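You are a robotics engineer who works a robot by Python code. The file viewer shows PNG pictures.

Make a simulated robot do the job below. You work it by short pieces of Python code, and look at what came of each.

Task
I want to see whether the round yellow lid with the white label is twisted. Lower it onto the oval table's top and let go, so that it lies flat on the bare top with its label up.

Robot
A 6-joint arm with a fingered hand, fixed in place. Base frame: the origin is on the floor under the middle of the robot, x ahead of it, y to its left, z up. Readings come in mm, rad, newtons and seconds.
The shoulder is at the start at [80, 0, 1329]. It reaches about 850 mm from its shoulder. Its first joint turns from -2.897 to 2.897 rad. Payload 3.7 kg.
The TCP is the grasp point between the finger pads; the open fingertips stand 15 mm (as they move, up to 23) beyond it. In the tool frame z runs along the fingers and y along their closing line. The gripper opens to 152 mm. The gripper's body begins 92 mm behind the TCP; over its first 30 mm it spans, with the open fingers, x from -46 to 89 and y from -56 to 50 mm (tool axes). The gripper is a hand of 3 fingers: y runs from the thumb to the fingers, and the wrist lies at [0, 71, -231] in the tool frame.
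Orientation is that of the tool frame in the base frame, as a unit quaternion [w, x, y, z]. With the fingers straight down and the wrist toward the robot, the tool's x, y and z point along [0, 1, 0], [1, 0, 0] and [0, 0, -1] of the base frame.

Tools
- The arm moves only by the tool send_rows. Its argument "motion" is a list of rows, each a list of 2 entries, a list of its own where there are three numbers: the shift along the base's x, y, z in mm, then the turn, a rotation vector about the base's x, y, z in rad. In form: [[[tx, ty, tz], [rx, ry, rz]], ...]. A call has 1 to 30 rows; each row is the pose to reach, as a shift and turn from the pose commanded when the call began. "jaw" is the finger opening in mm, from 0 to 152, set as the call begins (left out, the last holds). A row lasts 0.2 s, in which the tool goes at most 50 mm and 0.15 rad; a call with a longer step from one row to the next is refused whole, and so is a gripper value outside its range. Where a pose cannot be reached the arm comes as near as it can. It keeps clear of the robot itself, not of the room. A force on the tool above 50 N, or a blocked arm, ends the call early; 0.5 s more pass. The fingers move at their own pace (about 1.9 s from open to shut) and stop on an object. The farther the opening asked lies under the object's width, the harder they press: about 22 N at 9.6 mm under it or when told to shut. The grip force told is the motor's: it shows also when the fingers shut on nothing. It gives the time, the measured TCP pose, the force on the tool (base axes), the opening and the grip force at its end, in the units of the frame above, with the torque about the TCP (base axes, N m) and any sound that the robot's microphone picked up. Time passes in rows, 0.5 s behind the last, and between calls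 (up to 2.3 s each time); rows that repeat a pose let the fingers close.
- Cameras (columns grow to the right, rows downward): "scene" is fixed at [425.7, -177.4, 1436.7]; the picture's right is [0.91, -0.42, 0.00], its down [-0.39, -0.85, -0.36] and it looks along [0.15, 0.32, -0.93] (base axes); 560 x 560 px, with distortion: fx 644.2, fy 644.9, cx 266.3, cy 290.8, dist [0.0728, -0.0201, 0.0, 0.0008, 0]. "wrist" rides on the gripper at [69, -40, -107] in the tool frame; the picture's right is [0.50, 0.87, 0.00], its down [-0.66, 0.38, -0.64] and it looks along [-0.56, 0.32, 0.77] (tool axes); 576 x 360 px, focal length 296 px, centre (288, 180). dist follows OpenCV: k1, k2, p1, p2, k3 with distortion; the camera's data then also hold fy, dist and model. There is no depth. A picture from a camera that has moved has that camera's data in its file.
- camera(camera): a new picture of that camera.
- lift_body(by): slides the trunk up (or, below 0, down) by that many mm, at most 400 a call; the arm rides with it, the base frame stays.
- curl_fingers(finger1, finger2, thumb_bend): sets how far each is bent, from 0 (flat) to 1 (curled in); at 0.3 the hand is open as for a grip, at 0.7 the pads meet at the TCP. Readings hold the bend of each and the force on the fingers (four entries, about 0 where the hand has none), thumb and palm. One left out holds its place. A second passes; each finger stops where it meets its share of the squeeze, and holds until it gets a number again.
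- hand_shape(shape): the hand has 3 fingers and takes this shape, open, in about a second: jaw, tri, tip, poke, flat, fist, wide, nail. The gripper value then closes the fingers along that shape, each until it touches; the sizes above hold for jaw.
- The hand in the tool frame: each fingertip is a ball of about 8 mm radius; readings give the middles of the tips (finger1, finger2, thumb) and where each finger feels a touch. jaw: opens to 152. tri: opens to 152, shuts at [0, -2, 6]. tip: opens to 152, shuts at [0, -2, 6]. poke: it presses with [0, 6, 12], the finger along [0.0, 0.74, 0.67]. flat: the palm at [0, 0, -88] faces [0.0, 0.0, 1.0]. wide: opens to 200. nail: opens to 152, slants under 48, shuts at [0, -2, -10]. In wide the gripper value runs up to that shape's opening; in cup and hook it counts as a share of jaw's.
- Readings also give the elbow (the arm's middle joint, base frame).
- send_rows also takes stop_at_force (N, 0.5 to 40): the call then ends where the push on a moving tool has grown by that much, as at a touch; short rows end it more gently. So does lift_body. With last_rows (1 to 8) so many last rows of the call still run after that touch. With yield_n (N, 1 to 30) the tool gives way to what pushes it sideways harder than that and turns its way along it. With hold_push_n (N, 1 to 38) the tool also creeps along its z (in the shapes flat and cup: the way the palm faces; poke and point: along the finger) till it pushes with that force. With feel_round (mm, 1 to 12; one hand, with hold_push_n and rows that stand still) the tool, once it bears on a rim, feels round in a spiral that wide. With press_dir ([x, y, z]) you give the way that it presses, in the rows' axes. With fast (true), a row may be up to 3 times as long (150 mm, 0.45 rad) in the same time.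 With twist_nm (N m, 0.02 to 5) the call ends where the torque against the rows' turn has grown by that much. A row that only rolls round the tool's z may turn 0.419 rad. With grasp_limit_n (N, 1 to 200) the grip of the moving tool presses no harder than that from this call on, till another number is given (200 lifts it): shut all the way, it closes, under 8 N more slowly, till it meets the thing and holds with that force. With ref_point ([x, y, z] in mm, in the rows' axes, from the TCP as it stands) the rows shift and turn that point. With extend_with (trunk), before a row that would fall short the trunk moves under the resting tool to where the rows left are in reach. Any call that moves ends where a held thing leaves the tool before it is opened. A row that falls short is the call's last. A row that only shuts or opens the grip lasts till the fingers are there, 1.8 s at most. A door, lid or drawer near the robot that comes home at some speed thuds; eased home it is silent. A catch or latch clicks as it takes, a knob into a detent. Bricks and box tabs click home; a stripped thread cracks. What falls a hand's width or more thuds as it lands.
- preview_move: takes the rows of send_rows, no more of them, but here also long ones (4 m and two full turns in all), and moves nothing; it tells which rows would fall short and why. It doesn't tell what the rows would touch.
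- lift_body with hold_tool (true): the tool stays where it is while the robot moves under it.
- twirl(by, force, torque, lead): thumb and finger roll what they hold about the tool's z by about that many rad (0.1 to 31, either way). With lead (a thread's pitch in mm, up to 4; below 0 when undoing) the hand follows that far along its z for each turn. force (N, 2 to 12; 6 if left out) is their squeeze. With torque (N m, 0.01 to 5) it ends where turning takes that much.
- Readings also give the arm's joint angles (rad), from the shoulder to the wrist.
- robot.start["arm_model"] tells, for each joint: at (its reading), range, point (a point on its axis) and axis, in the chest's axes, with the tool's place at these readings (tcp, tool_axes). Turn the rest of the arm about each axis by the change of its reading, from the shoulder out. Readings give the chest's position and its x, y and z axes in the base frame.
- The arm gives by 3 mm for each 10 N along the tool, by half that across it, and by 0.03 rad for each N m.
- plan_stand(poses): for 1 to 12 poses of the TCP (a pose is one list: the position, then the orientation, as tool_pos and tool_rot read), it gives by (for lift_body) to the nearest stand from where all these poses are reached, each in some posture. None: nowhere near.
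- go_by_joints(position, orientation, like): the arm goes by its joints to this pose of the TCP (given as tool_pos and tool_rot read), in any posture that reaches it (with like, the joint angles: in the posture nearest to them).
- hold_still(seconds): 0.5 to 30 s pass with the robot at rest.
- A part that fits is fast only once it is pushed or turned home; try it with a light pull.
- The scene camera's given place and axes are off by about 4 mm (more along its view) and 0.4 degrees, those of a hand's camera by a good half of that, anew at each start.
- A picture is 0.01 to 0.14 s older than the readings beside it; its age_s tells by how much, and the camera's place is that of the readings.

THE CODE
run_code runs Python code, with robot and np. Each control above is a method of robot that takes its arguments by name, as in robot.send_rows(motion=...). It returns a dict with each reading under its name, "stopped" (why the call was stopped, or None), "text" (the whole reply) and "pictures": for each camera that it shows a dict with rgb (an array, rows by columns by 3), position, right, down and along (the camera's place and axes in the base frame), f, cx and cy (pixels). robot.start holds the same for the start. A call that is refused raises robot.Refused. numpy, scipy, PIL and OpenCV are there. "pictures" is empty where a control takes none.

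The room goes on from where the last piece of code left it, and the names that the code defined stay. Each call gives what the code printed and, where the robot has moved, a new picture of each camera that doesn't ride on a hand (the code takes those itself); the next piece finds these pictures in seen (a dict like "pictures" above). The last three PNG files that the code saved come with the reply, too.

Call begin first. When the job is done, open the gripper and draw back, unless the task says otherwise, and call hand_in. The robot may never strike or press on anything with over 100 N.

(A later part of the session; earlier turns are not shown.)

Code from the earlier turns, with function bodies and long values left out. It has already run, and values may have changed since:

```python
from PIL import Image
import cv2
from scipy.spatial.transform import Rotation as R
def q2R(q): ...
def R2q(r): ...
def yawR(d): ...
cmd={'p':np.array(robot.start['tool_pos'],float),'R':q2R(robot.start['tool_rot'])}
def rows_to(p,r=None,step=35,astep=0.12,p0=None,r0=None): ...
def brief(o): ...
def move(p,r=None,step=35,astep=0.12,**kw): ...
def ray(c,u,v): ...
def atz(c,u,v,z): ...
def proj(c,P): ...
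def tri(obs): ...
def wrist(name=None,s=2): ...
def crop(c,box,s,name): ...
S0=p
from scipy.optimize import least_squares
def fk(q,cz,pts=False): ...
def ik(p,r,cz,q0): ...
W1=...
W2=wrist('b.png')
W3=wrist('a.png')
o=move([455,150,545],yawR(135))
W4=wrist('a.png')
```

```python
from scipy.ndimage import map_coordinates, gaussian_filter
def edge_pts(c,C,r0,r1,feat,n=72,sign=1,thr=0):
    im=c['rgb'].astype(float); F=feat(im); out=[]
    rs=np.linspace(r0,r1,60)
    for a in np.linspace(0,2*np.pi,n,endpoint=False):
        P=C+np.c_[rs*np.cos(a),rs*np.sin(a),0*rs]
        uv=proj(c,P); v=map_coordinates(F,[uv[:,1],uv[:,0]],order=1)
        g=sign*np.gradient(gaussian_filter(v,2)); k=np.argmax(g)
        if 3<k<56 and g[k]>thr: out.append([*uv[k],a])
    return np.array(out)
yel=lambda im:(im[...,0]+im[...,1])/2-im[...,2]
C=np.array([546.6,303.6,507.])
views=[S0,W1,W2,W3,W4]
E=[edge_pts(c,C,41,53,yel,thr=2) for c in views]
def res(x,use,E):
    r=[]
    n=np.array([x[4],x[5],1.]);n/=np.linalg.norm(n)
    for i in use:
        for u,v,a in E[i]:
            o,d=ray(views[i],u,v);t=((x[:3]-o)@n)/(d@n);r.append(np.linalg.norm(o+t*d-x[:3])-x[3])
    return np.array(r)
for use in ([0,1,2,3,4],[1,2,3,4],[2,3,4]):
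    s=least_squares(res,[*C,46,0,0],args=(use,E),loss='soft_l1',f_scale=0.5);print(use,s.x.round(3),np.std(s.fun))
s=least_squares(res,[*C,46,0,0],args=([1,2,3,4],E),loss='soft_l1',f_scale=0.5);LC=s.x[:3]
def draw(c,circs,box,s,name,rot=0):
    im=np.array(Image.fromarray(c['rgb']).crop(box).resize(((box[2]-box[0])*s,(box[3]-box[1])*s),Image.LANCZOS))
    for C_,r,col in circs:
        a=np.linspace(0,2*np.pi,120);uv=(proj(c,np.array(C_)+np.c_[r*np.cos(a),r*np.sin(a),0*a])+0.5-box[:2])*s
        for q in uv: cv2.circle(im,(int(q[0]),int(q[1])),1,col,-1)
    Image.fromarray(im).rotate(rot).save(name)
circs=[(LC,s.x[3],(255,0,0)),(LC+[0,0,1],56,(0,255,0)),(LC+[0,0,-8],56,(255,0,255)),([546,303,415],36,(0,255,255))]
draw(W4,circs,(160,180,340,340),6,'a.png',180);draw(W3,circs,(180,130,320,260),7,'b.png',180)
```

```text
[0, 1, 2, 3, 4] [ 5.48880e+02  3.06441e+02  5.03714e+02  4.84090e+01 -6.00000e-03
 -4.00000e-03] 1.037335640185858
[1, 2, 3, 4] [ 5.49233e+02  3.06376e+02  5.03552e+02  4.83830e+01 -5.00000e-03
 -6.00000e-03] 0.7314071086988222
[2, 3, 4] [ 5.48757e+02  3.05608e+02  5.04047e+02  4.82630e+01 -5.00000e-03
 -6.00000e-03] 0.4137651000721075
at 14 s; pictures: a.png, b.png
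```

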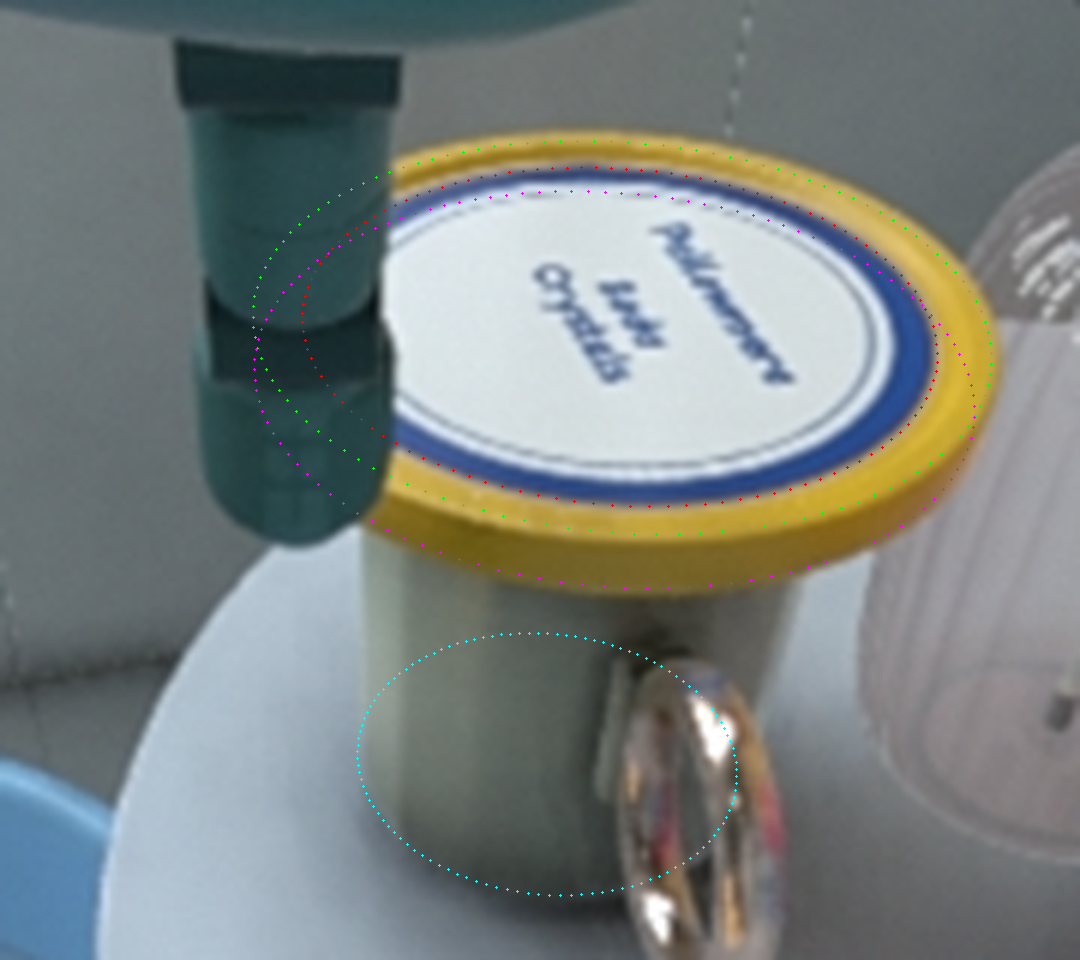

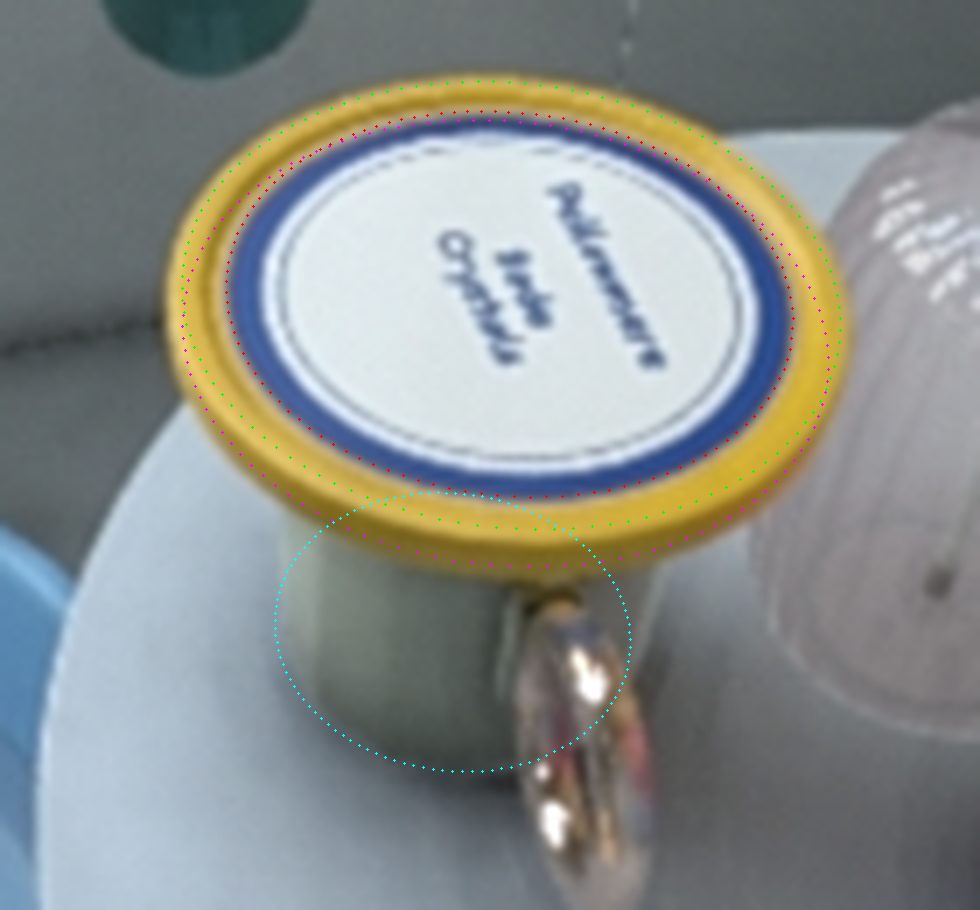

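```python
for uv in [(168,255),(180,300),(200,345),(240,440),(280,530),(470,350),(520,460)]: print('edge',atz(S0,*uv,413).round())
for uv in [(298,5),(304,70),(314,120),(323,180)]: print('edge w',atz(W4,*uv,413).round())
for n,uv in [('pink',(296,256)),('blue',(323,303)),('palegreen',(350,346)),('green',(381,398))]: print(n,atz(S0,*uv,460).round())
print('cloth',atz(S0,362,480,420).round(),atz(S0,450,445,420).round())
print('handle',tri([(S0,228,272),(W3,234,129),(W4,221,172)]))
for cz in (1000,970,940,910):
  for yaw in (120,125,130):
    s=''
    for tgt in ([549,306,512],[549,306,570],[520,200,570],[530,80,560],[530,80,430]):
        q,e=ik(np.array(tgt),yawR(yaw),cz,[-0.7,0.5,0,1.1,-0.6,-1.5,-1.9])
        s+=f' | {e:.3f} {q[[3,5]].round(2)}'
    print(cz,yaw,s)
for j in (140,128,117):
    o=robot.send_rows(motion=[[[0,0,0],[0,0,0]]]*3,jaw=j);print(j,o['grip_width'],o['fingertips'],o['bend'],o['tool_pos'])
W5=wrist('a.png')
```

```text
edge [460. 308. 413.]
edge [448. 222. 413.]
edge [449. 135. 413.]
edge [447. -32. 413.]
edge [ 449. -175.  413.]
edge [847. -55. 413.]
edge [ 825. -235.  413.]
edge w [442. 115. 413.]
edge w [448. 160. 413.]
edge w [449. 206. 413.]
edge w [454. 277. 413.]
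pink [650. 196. 460.]
blue [654. 104. 460.]
palegreen [661.  22. 460.]
green [666. -70. 460.]
cloth [ 591. -163.  420.] [ 738. -173.  420.]
handle (array([540.25822129, 222.24357226, 439.23258495]), [[1.4, 1.1], [1.4, 1.3], [0.5, 0.6]])
1000 120  | 0.055 [ 0.24 -1.42] | 0.000 [ 0.5  -1.64] | 0.000 [ 1.33 -1.88] | 0.000 [ 1.54 -1.79] | 0.000 [ 1.09 -1.42]
1000 125  | 0.036 [ 0.24 -1.38] | 0.000 [ 0.62 -1.64] | 0.000 [ 1.36 -1.84] | 0.000 [ 1.57 -1.74] | 0.000 [ 1.13 -1.37]
1000 130  | 0.018 [ 0.24 -1.33] | 0.000 [ 0.71 -1.62] | 0.000 [ 1.4 -1.8] | 0.000 [ 1.6 -1.7] | 0.000 [ 1.16 -1.32]
970 120  | 0.015 [ 0.24 -1.48] | 0.000 [ 0.68 -1.76] | 0.000 [ 1.39 -1.95] | 0.000 [ 1.61 -1.86] | 0.000 [ 1.23 -1.51]
970 125  | 0.000 [ 0.35 -1.49] | 0.000 [ 0.76 -1.74] | 0.000 [ 1.43 -1.91] | 0.000 [ 1.64 -1.82] | 0.000 [ 1.26 -1.46]
970 130  | 0.000 [ 0.54 -1.51] | 0.000 [ 0.83 -1.71] | 0.000 [ 1.46 -1.87] | 0.000 [ 1.66 -1.78] | 0.000 [ 1.29 -1.42]
940 120  | 0.000 [ 0.52 -1.65] | 0.000 [ 0.78 -1.84] | 0.006 [ 1.45 -2.01] | 0.000 [ 1.66 -1.93] | 0.000 [ 1.34 -1.6 ]
940 125  | 0.000 [ 0.63 -1.65] | 0.000 [ 0.85 -1.82] | 0.000 [ 1.48 -1.97] | 0.000 [ 1.69 -1.89] | 0.000 [ 1.37 -1.55]
940 130  | 0.000 [ 0.72 -1.63] | 0.000 [ 0.92 -1.79] | 0.000 [ 1.52 -1.93] | 0.000 [ 1.72 -1.85] | 0.000 [ 1.4  -1.51]
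910 120  | 0.000 [ 0.69 -1.76] | 0.000 [ 0.86 -1.91] | 0.077 [ 1.49 -2.01] | 0.000 [ 1.71 -2.  ] | 0.000 [ 1.43 -1.68]
910 125  | 0.000 [ 0.77 -1.74] | 0.000 [ 0.92 -1.88] | 0.030 [ 1.52 -2.01] | 0.000 [ 1.74 -1.96] | 0.000 [ 1.46 -1.64]
910 130  | 0.000 [ 0.84 -1.72] | 0.000 [ 0.98 -1.85] | 0.000 [ 1.56 -2.  ] | 0.000 [ 1.76 -1.93] | 0.000 [ 1.49 -1.59]
140 138.2 [[66.5, 38.6, 6.0], [-66.9, 38.3, 6.7], [0.2, -78.2, 5.7]] [0.34, 0.34, 0.34] [458.6, 151.7, 545.5]
128 127.0 [[62.6, 35.6, 5.5], [-62.2, 36.1, 6.7], [0.0, -72.1, 7.4]] [0.37, 0.37, 0.37] [458.6, 151.7, 545.4]
117 114.6 [[57.2, 33.9, 6.1], [-57.4, 33.6, 5.7], [0.3, -65.8, 6.7]] [0.4, 0.4, 0.41] [458.6, 151.8, 545.4]
at 18 s; pictures: scene, a.png
```

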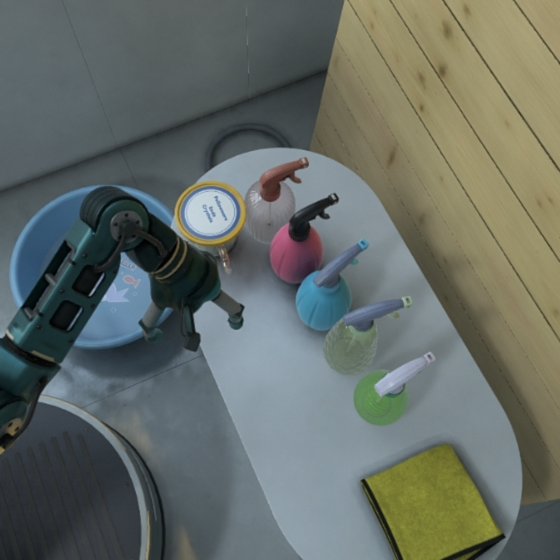

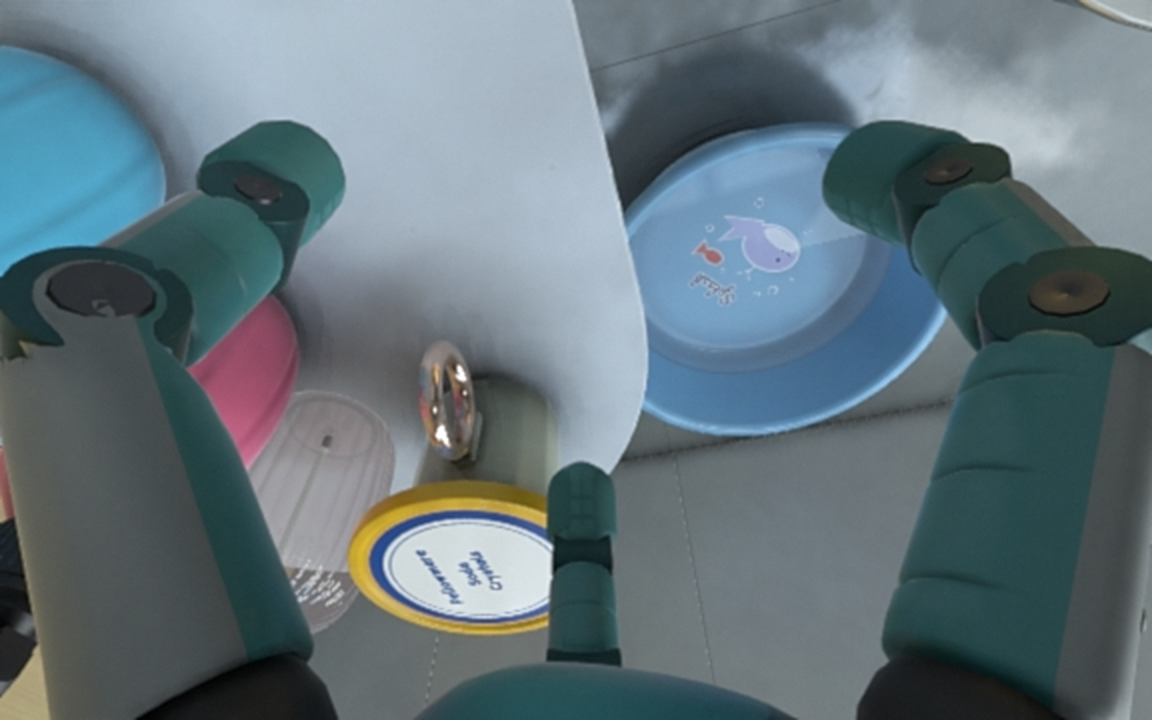

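```python
o=move([470,170,575],yawR(133),jaw=145)
o=move([520,250,575],yawR(130))
o=robot.lift_body(by=-100,hold_tool=True);brief(o);print(o['chest position'])
W6=wrist()
print(robot.preview_move(motion=rows_to([547,305,565],yawR(126)))['text'])
o=move([547,305,565],yawR(126),step=20)
W7=wrist('a.png')
```

```text
stopped None; t 18.8; tool_pos [473.3, 170.5, 577.2]; tool_rot [0.001, -0.367, 0.93, 0.0]; ft_force [0.5, -0.6, -1.0]; torque [-0.01, 0.01, -0.01]; grip_width 143.4; finger_force 0.0; finger forces [0.0, 0.0, 0.0, 0.0, 0.0, 0.0]; fingertips [[69.2, 39.8, 6.4], [-70.0, 39.7, 5.5], [0.2, -81.8, 7.3]]; joint angles [-0.572, 0.363, 0.0, 1.587, -0.698, -1.747, -1.95]; elbow [209.5, 84.9, 747.6]; 
stopped None; t 19.8; tool_pos [523.4, 248.7, 574.9]; tool_rot [-0.003, -0.344, 0.939, -0.001]; ft_force [0.2, 0.2, 0.3]; torque [-0.02, 0.04, 0.01]; grip_width 146.0; finger_force 0.0; finger forces [0.1, 0.1, 0.0, 0.0, 0.0, 0.0]; fingertips [[69.2, 39.8, 6.4], [-70.0, 39.7, 5.5], [-1.4, -82.1, 6.1]]; joint angles [-0.649, 0.661, 0.0, 1.056, -0.7, -1.653, -1.709]; elbow [270.5, 146.0, 801.1]; 
stopped None; t 21.8; tool_pos [524.2, 247.4, 575.1]; tool_rot [-0.002, -0.344, 0.939, -0.001]; ft_force [0.2, -0.5, 0.1]; torque [-0.02, -0.06, -0.02]; grip_width 146.0; finger_force 0.1; finger forces [0.0, 0.0, 0.1, 0.0, 0.0, 0.0]; fingertips [[69.2, 39.8, 6.4], [-70.0, 39.7, 5.5], [-1.4, -82.1, 6.1]]; joint angles [-0.648, 0.723, 0.0, 1.318, -0.744, -1.894, -1.925]; elbow [280.8, 151.7, 718.3]; 
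[-0.5, -0.1, 952.8]
every row is in reach
fingertips at the last pose, as now bent (base frame): [[471.0, 294.0, 559.0], [584.0, 377.0, 559.0], [600.0, 237.0, 557.0]]
stopped None; t 23.0; tool_pos [550.9, 303.4, 563.2]; tool_rot [-0.002, -0.309, 0.951, 0.002]; ft_force [0.0, 0.2, 0.2]; torque [0.0, 0.0, 0.01]; grip_width 146.0; finger_force 0.0; finger forces [0.1, 0.1, 0.0, 0.0, 0.1, 0.0]; fingertips [[69.2, 39.8, 6.4], [-70.0, 39.7, 5.5], [-1.4, -82.1, 6.1]]; joint angles [-0.696, 0.953, 0.0, 0.794, -0.707, -1.752, -1.634]; elbow [308.4, 192.2, 783.0];
at 23 s; pictures: scene, a.png
```

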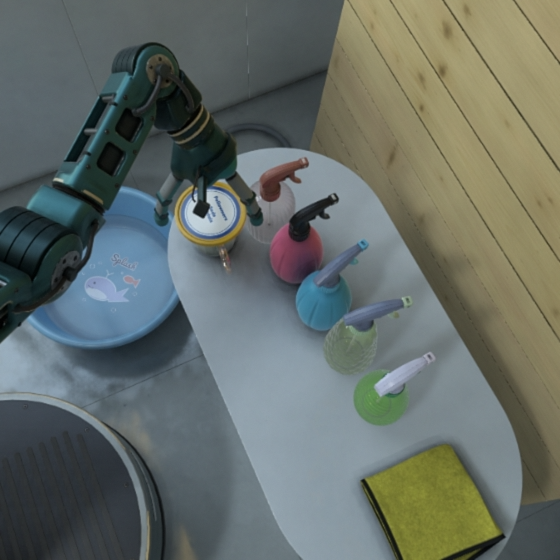

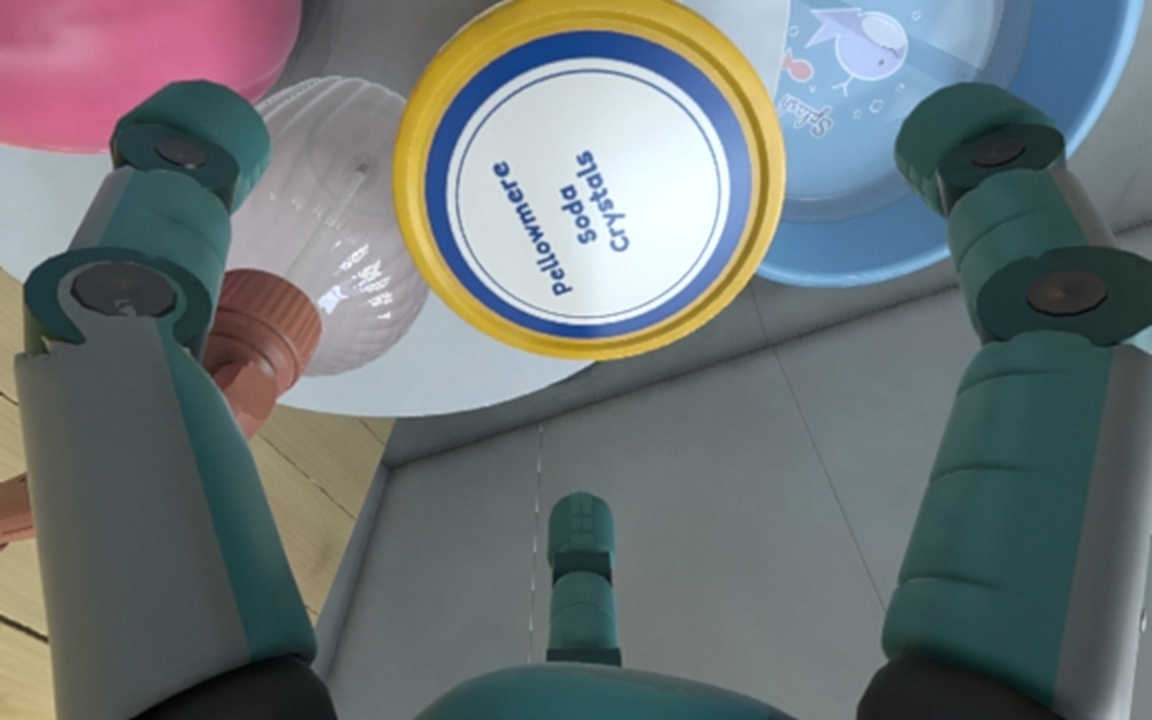

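```python
cmd['p']=np.array(o['tool_pos'])
views=[S0,W1,W2,W3,W4,W5,W6,W7]
def edge2(c,C,r0,r1,feat,sign,thr):
    e=edge_pts(c,C,r0,r1,feat,sign=sign,thr=thr)
    return e[(e[:,0]>2)&(e[:,0]<c['rgb'].shape[1]-3)&(e[:,1]>2)&(e[:,1]<c['rgb'].shape[0]-3)]
C=LC.copy()
E=[edge2(c,C,43,53,yel,1,2) for c in views]
for use in ([1,2,3,4,5,6,7],[4,5,6,7],[6,7],[3,4,7]):
    s=least_squares(res,[*C,48,0,0],args=(use,E),loss='soft_l1',f_scale=0.3);print(use,s.x.round(3),np.std(s.fun))
# with camera mount correction
def corr(c,d):
    M=np.array([c['right'],c['down'],c['along']]).T
    M2=M@R.from_rotvec(d[3:]).as_matrix()
    c2=dict(c);c2['position']=c['position']+M@d[:3];c2['right'],c2['down'],c2['along']=M2.T
    return c2
def res2(x,use):
    r=[]
    for i in use:
        c=corr(views[i],x[4:10])
        for u,v,a in E[i]:
            o_,d=ray(c,u,v);t=(x[2]-o_[2])/d[2];r.append((np.linalg.norm(o_+t*d-x[:3])-x[3])/(t/296)*0.5)
    return np.r_[r,x[4:7]/2,x[7:10]/0.004]
s=least_squares(res2,[*C,48,0,0,0,0,0,0],args=([1,2,3,4,5,6,7],),loss='soft_l1',f_scale=1,x_scale=[1]*7+[.002]*3);print(s.x.round(4),np.std(s.fun))
LC=s.x[:3];DC=s.x[4:10]
circs=[(LC,s.x[3],(255,0,0)),(LC+[0,0,1],58.5,(0,255,0)),(LC+[0,0,-8],58.5,(255,0,255))]
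draw(corr(W7,DC),circs,(180,0,410,200),5,'a.png',180);draw(corr(W5,DC),circs,(160,220,320,330),7,'b.png',180)
```

```text
[1, 2, 3, 4, 5, 6, 7] [ 5.48093e+02  3.05108e+02  5.04580e+02  4.82710e+01 -2.00000e-03
 -4.00000e-03] 0.918413329811766
[4, 5, 6, 7] [ 5.47175e+02  3.04388e+02  5.05129e+02  4.81180e+01 -5.00000e-03
 -3.00000e-03] 0.509174329056959
[6, 7] [ 5.46627e+02  3.03802e+02  5.06315e+02  4.76960e+01 -1.00000e-02
 -6.00000e-03] 0.30555495170776786
[3, 4, 7] [ 5.47588e+02  3.03973e+02  5.05294e+02  4.79280e+01 -4.00000e-03
 -5.00000e-03] 0.45455571500324204
[5.461194e+02 3.067511e+02 5.035952e+02 4.841400e+01 8.017000e-01
 1.222900e+00 9.589000e-01 3.300000e-03 4.600000e-03 2.300000e-03] 0.28254719219629515
at 23 s; pictures: a.png, b.png
```

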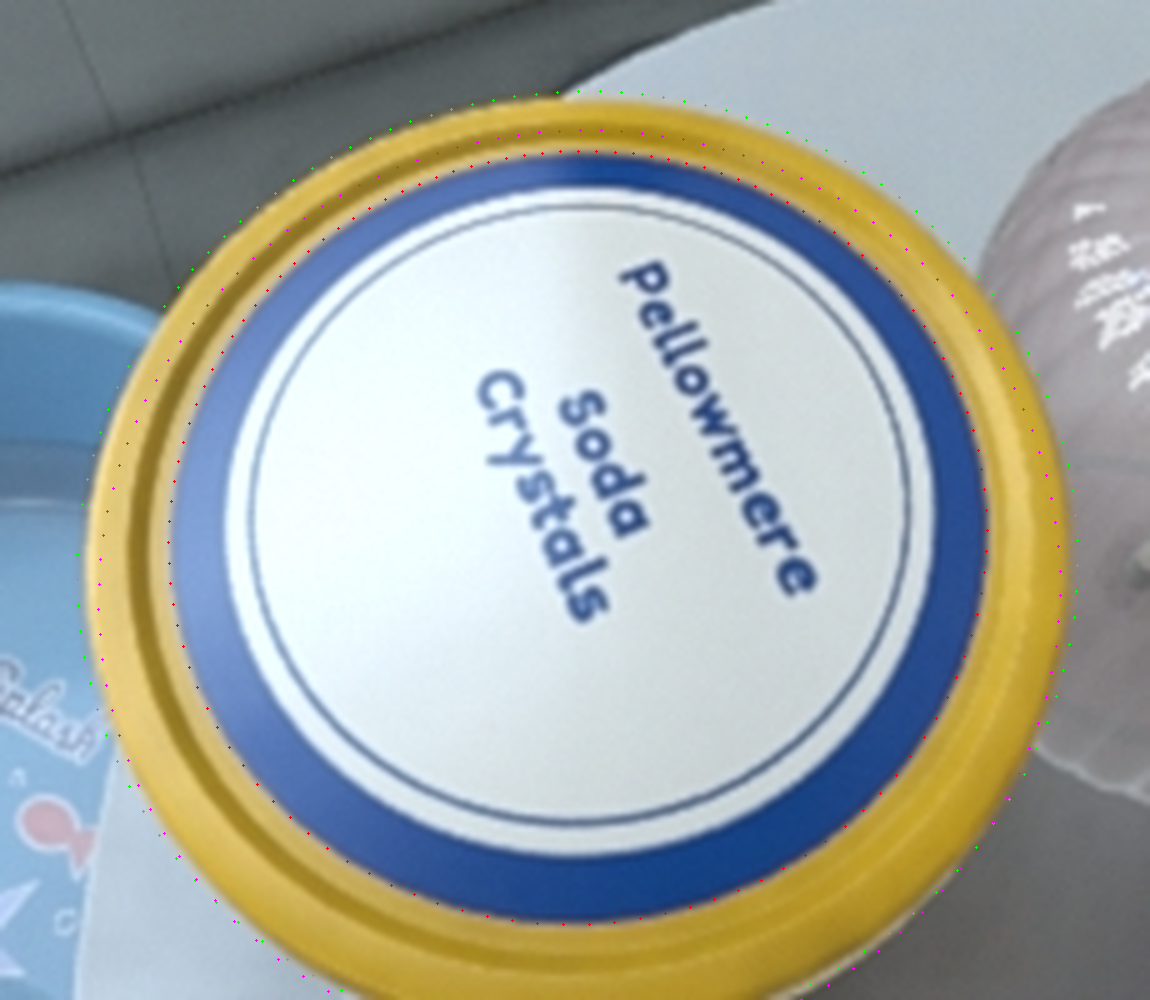

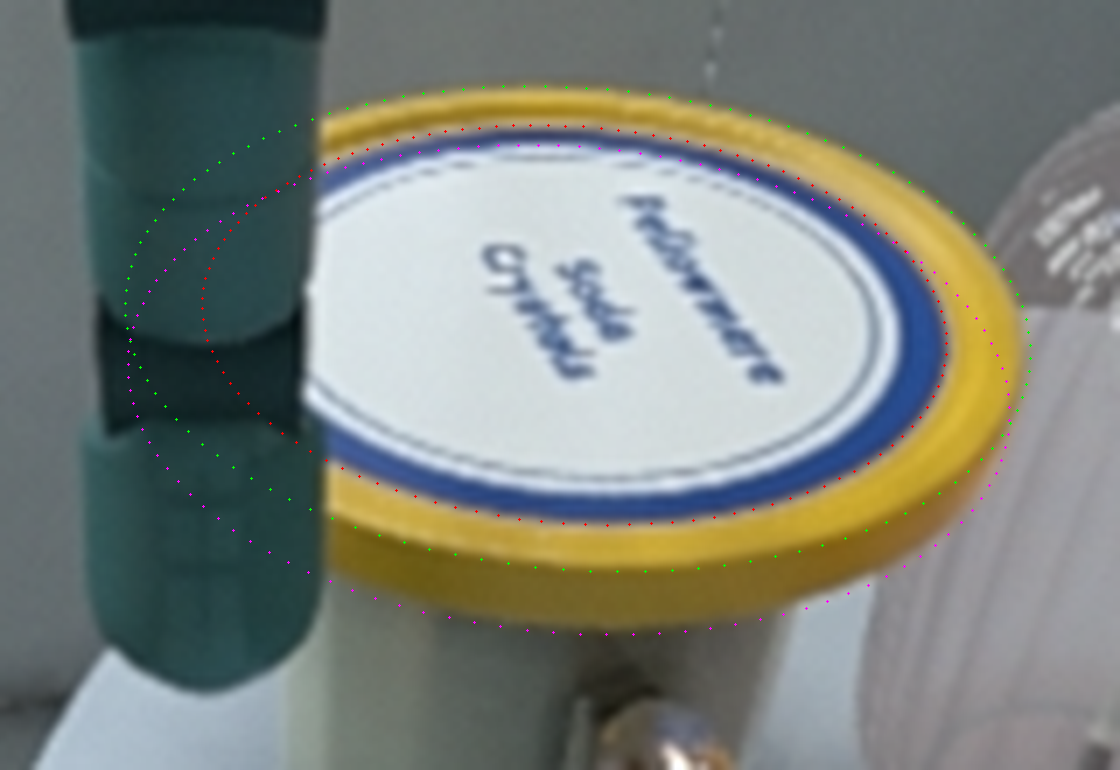

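```python
def rel(d,rv=(0,0,0),n=1,**kw):
    d=np.array(d,float);rv=np.array(rv,float)
    rows=[[(d*(i+1)/n).tolist(),(rv*(i+1)/n).tolist()] for i in range(n)]
    o=robot.send_rows(motion=rows,**kw);cmd['p']=np.array(o['tool_pos']);cmd['R']=q2R(o['tool_rot']);brief(o)
    if o['stopped']: print(o['text'])
    return o
o=rel(np.array([546.5,305.5,526])-cmd['p'],n=6,jaw=140,stop_at_force=4)
W8=wrist('a.png')
print(q2R(o['tool_rot']).as_matrix().round(4))
```

```text
stopped None; t 25.0; tool_pos [547.2, 305.1, 526.2]; tool_rot [-0.002, -0.309, 0.951, 0.002]; ft_force [-0.9, 0.0, -0.5]; torque [0.03, 0.0, 0.03]; grip_width 138.4; finger_force 0.0; finger forces [0.0, 0.0, 0.1, 0.0, 0.1, 0.1]; fingertips [[67.5, 39.0, 5.2], [-67.9, 39.3, 6.1], [-0.2, -78.1, 5.9]]; joint angles [-0.705, 0.941, 0.0, 0.682, -0.695, -1.662, -1.548]; elbow [304.5, 191.0, 777.5]; 
[[-0.809  -0.5878 -0.005 ]
 [-0.5878  0.809   0.0026]
 [ 0.0026  0.005  -1.    ]]
at 25 s; pictures: scene, a.png
```

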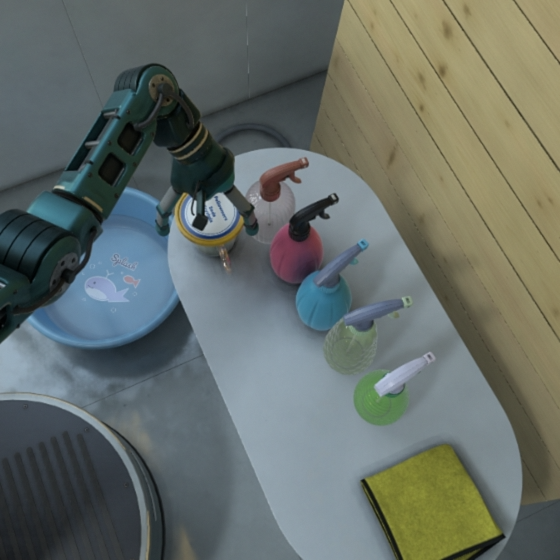

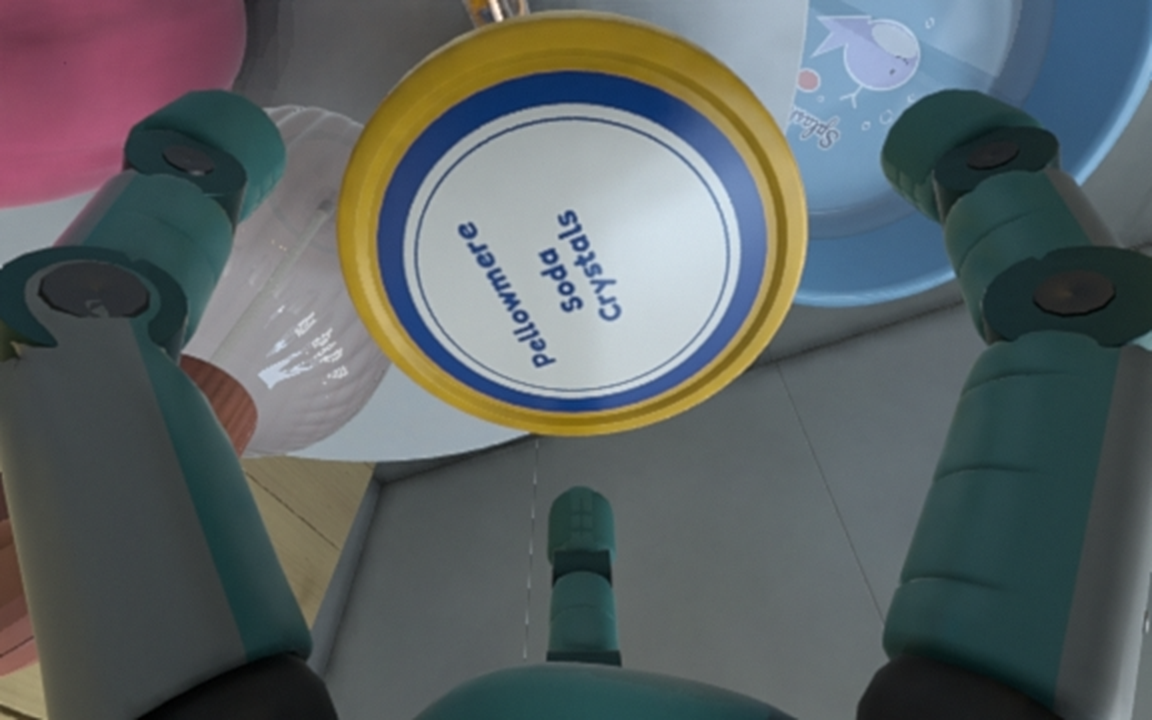

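```python
def tipsW(o): return np.array(o['tool_pos'])+q2R(o['tool_rot']).apply(np.array(o['fingertips']))
def overlay(c,o,circs,name,s=2,box=(0,0,576,360)):
    im=np.array(Image.fromarray(c['rgb']).crop(box).resize(((box[2]-box[0])*s,(box[3]-box[1])*s),Image.LANCZOS))
    rng=np.random.default_rng(0)
    for T in tipsW(o):
        d=T-c['position'];d/=np.linalg.norm(d);e1=np.cross(d,[0,0,1]);e1/=np.linalg.norm(e1);e2=np.cross(d,e1)
        a=np.linspace(0,2*np.pi,50)[:,None]
        for q in (proj(c,T+8*(np.cos(a)*e1+np.sin(a)*e2))+0.5-box[:2])*s: cv2.circle(im,(int(q[0]),int(q[1])),1,(255,255,0),-1)
    for C_,r,col in circs:
        a=np.linspace(0,2*np.pi,120);uv=(proj(c,np.array(C_)+np.c_[r*np.cos(a),r*np.sin(a),0*a])+0.5-box[:2])*s
        for q in uv: cv2.circle(im,(int(q[0]),int(q[1])),1,col,-1)
    Image.fromarray(im).save(name)
views.append(W8);E.append(edge2(W8,LC,43,53,yel,1,2))
def res3(x,use):
    r=res2(x,use)
    return np.r_[r,(x[4]+150*x[8]+1.45)/0.1]
s=least_squares(res3,[*C,48,0,0,0,0,0,0],args=([1,2,3,4,5,6,7,8],),loss='soft_l1',f_scale=1,x_scale=[1]*7+[.002]*3);print(s.x.round(4),np.std(s.fun))
LC=s.x[:3];DC=s.x[4:10]
circs=[(LC,s.x[3],(255,0,0)),(LC+[0,0,1],57.7,(0,255,0)),(LC+[0,0,-8],57.7,(255,0,255))]
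overlay(corr(W8,DC),o,circs,'a.png',3,(40,0,540,320))
```

```text
[ 5.492816e+02  3.073062e+02  5.044371e+02  4.844110e+01 -2.122800e+00
  2.545100e+00  1.506200e+00  2.000000e-03  4.500000e-03  3.700000e-03] 0.3043447197313612
at 25 s; pictures: a.png
```

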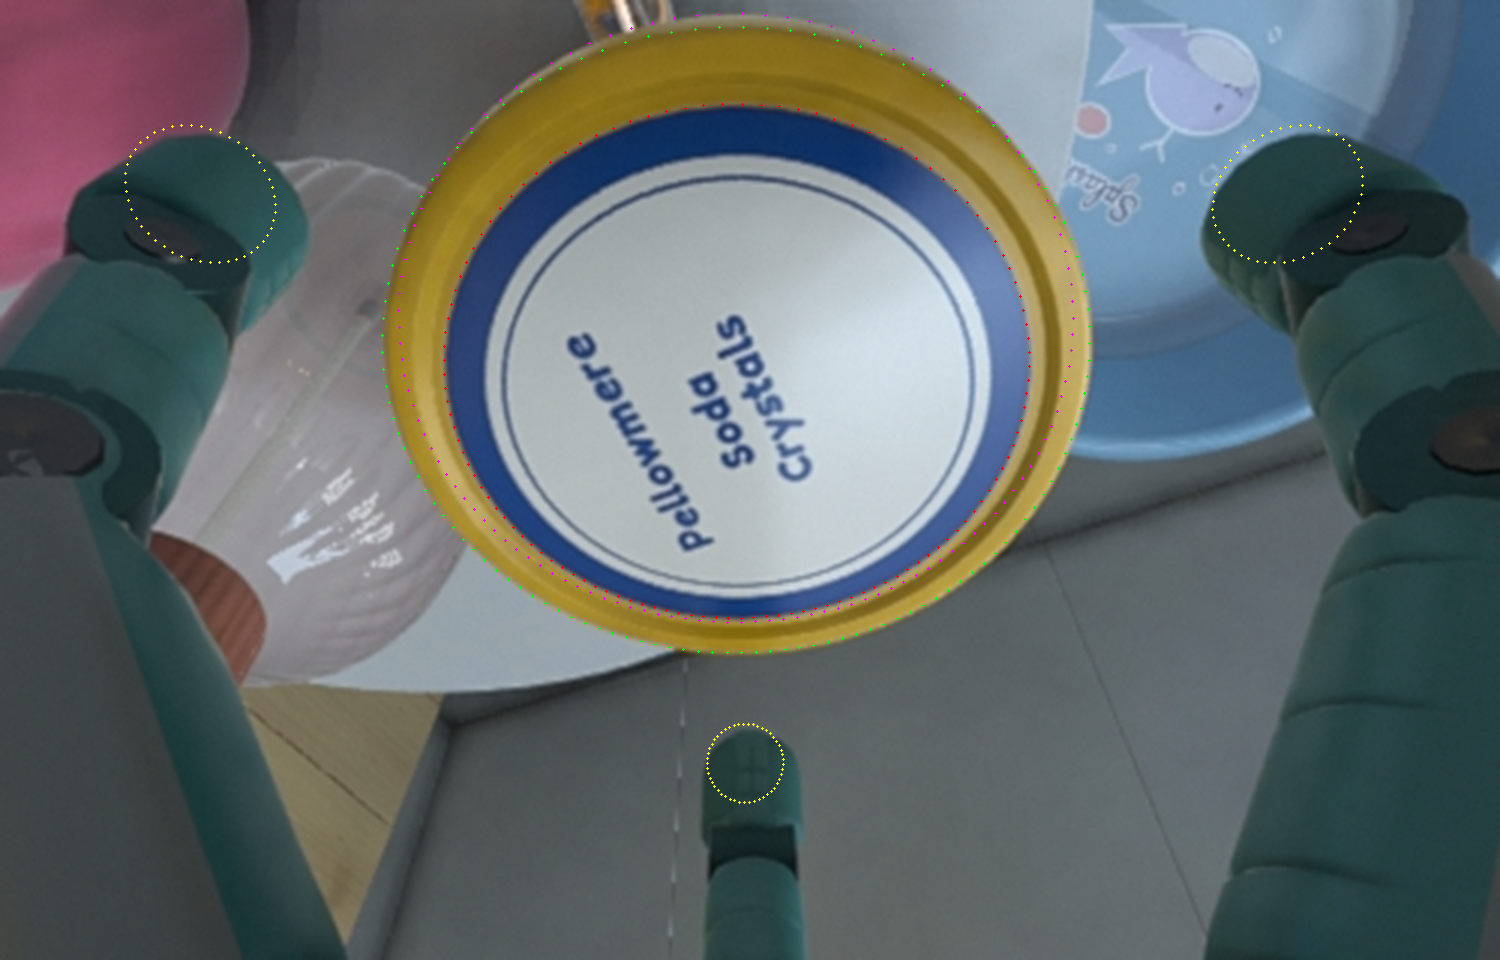

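```python
w=robot.camera(camera='wrist');print({k:v for k,v in w.items() if k not in('pictures',)})
Rt=q2R(o['tool_rot']);c=W8
print(Rt.inv().apply(c['position']-np.array(o['tool_pos'])),[Rt.inv().apply(c[k]).round(4) for k in('right','down','along')])
print(proj(c,tipsW(o)),proj(corr(c,DC),tipsW(o)))
```

```text
{'stopped': None, 'text': 'taken', 'taken': ''}
[  69.9690514   -38.56354399 -106.9163922 ] [array([5.003e-01, 8.659e-01, 6.000e-04]), array([-0.6631,  0.3839, -0.6426]), array([-0.5567,  0.321 ,  0.7662])]
[[462.19970601  72.75155662]
 [285.66143316 256.55737206]
 [106.18863429  72.02155488]] [[467.84449523  64.82533967]
 [287.93637341 253.77232475]
 [107.25888611  64.81837512]]
at 25 s; pictures: none, as the robot has not moved
```

```python
o=rel([2.9,0.6,-18.4],n=4,stop_at_force=3)
W9=wrist('a.png')
def camtool(c,o): return c['position']-q2R(o['tool_rot']).apply([69,-40,-107])
print(camtool(W9,o))
e=edge2(W9,LC,43,53,yel,1,2);views.append(W9);E.append(e)
s=least_squares(res3,[*C,48,0,0,0,0,0,0],args=([1,2,3,4,5,6,7,8,9],),loss='soft_l1',f_scale=1,x_scale=[1]*7+[.002]*3);print(s.x.round(4),np.std(s.fun))
```

```text
stopped None; t 26.3; tool_pos [551.2, 305.8, 509.6]; tool_rot [-0.001, -0.309, 0.951, 0.002]; ft_force [-1.2, -0.2, 0.3]; torque [0.02, -0.02, -0.02]; grip_width 138.4; finger_force 0.0; finger forces [0.0, 0.0, 0.0, 0.0, 0.0, 0.0]; fingertips [[67.5, 39.0, 5.2], [-67.9, 39.3, 6.1], [-0.2, -78.1, 5.9]]; joint angles [-0.702, 0.976, 0.0, 0.553, -0.691, -1.588, -1.489]; elbow [310.2, 195.7, 786.7]; 
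[549.17497417 306.55867823 509.03201092]
[ 5.496606e+02  3.078970e+02  5.052590e+02  4.846100e+01 -1.958500e+00
  3.117100e+00  1.471800e+00  5.000000e-04  3.400000e-03  4.200000e-03] 0.31440090384424246
at 26 s; pictures: scene, a.png
```

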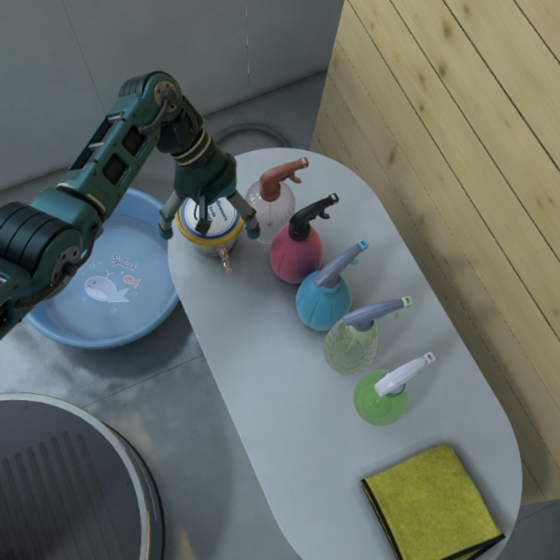

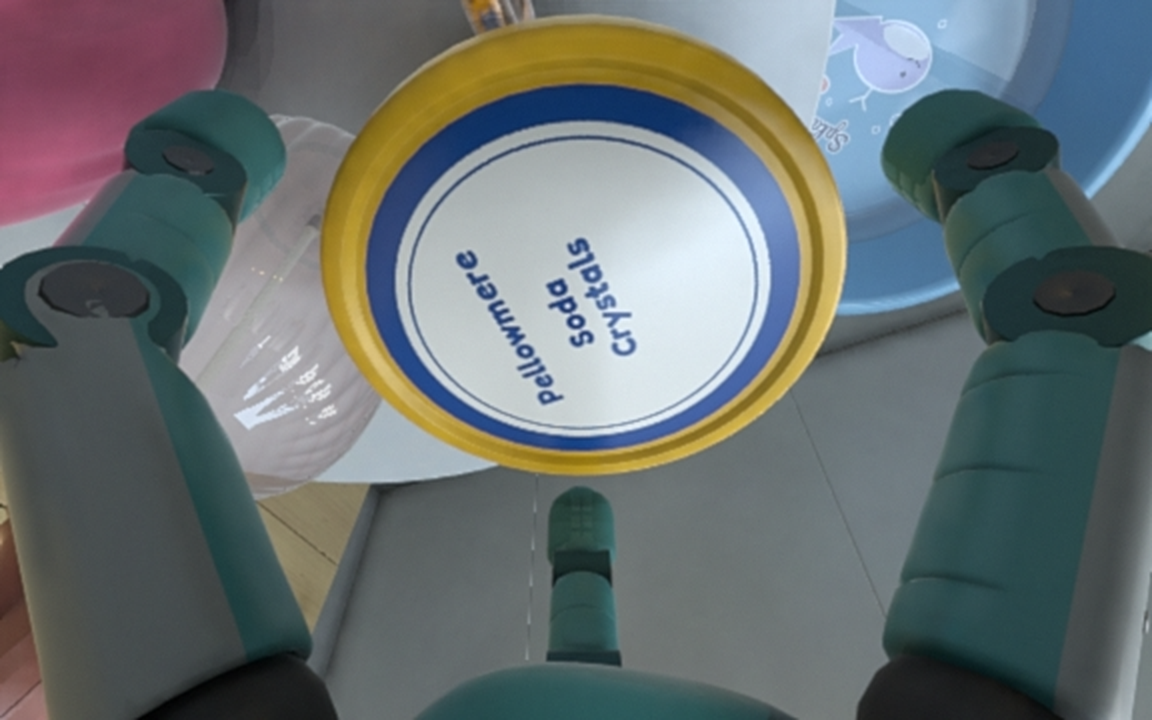

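```python
o=rel([0,0,-1.5],n=2)
o=robot.send_rows(motion=[[[0,0,0],[0,0,0]]]*8,jaw=90,grasp_limit_n=7);print(o['text'])
W10=wrist('a.png');print(camtool(W10,o))
```

```text
stopped None; t 26.8; tool_pos [549.5, 304.6, 507.9]; tool_rot [-0.002, -0.309, 0.951, 0.002]; ft_force [0.0, 0.5, 0.3]; torque [0.02, 0.01, -0.01]; grip_width 138.4; finger_force 0.1; finger forces [0.0, 0.1, 0.1, 0.0, 0.0, 0.0]; fingertips [[67.5, 39.0, 5.2], [-67.9, 39.3, 6.1], [-0.2, -78.1, 5.9]]; joint angles [-0.703, 0.979, 0.0, 0.538, -0.693, -1.58, -1.482]; elbow [311.2, 197.7, 789.3]; 
t: 29.5
tool_pos: [549.5, 304.7, 507.9]
tool_rot: [-0.002, -0.309, 0.951, 0.002]
ft_force: [-0.3, -0.1, 0.2]
mean force: [-0.05, -0.17, 0.06]
torque: [-0.01, 0.01, -0.02]
grip_width: 110.3
finger_force: 6.7
shape: jaw
bend: [0.42, 0.42, 0.4]
finger forces: [6.8, 6.8, 0.0, 0.1, 6.5, 0.1]
fingertips: [[53.7, 31.1, 6.5], [-53.4, 31.9, 6.9], [-0.2, -67.6, 6.5]]
touch: [[49.0, 27.8, 5.8], [-50.3, 27.6, 5.9], [-0.4, -60.7, 2.8]]
joint angles: [-0.703, 0.979, 0.0, 0.538, -0.693, -1.58, -1.482]
elbow: [311.2, 197.7, 789.3]
joints allow a turn about the tool's z of: [0.0, -1.396]
trunk travel left (down, up): [-310.0, 530.0]
chest position: [-0.0, 0.9, 947.6]
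chest axes: [[1.0, 0.0, 0.0], [0.0, 1.0, -0.0001], [0.0, 0.0001, 1.0]]
[549.37129484 307.5927212  505.92612287]
at 29 s; pictures: scene, a.png
```

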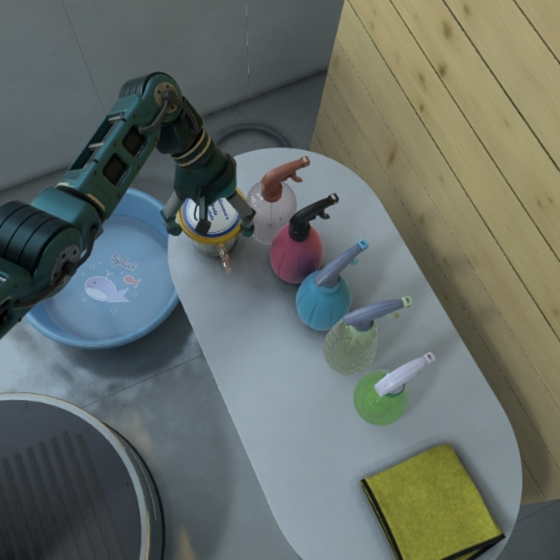

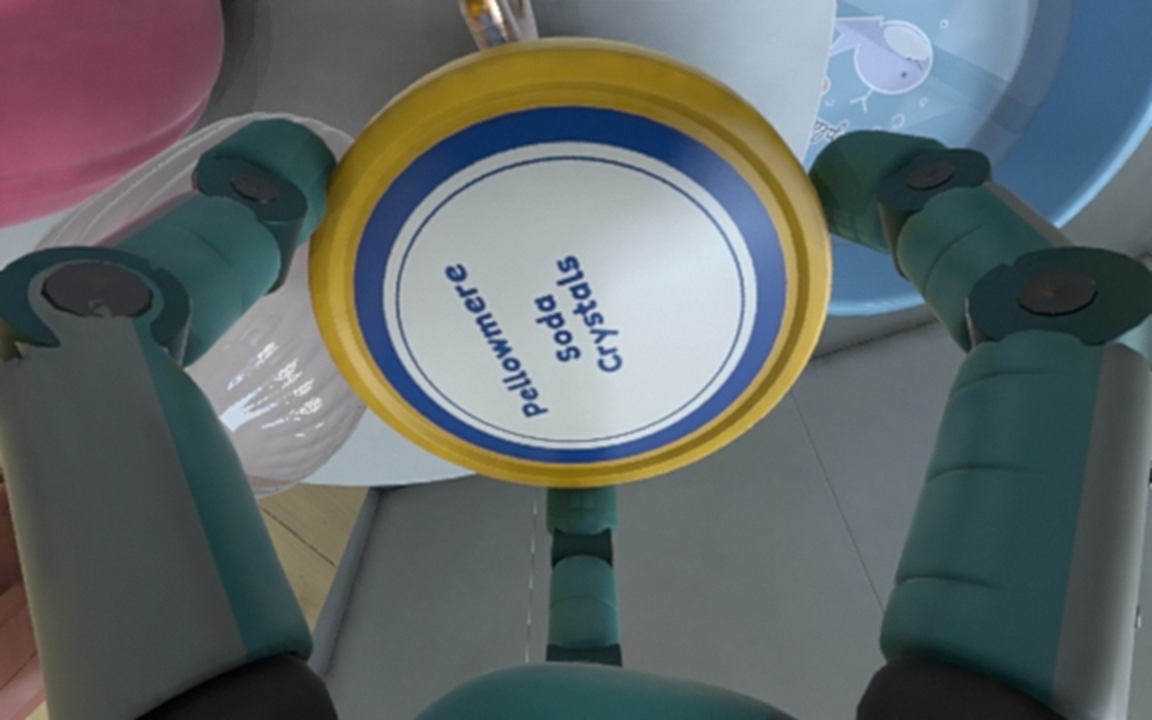

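```python
S1=seen['scene']
box=(165,140,335,290)
a=Image.fromarray(S0['rgb']).crop(box).resize((680,600),Image.LANCZOS);b=Image.fromarray(S1['rgb']).crop(box).resize((680,600),Image.LANCZOS)
im=Image.new('RGB',(1360,600));im.paste(a,(0,0));im.paste(b,(680,0));im.save('a.png')
box=(0,20,220,270)
a=Image.fromarray(W9['rgb']).crop(box).resize((660,750),Image.LANCZOS);b=Image.fromarray(W10['rgb']).crop(box).resize((660,750),Image.LANCZOS)
im=Image.new('RGB',(1320,750));im.paste(a,(0,0));im.paste(b,(660,0));im.save('b.png')
def lidfit(c,C0,r=48.45):
    c=corr(c,DC);e=edge2(c,C0,42,54,yel,1,2)
    def f(x):
        n=np.array([x[3],x[4],1.]);n/=np.linalg.norm(n);r_=[]
        for u,v,a in e:
            o_,d=ray(c,u,v);t=((x[:3]-o_)@n)/(d@n);r_.append(np.linalg.norm(o_+t*d-x[:3])-r)
        return r_
    s=least_squares(f,[*C0,0,0],loss='soft_l1',f_scale=0.2);return s.x.round(3),round(np.std(s.fun),2),len(e)
print(lidfit(W9,LC),lidfit(W10,LC+[3,2,0]))
```

```text
(array([ 5.49616e+02,  3.07366e+02,  5.04955e+02,  1.00000e-03,
       -3.00000e-03]), np.float64(0.07), 72) (array([ 5.54188e+02,  3.10060e+02,  5.03857e+02,  3.00000e-03,
       -0.00000e+00]), np.float64(0.06), 72)
at 29 s; pictures: a.png, b.png
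```

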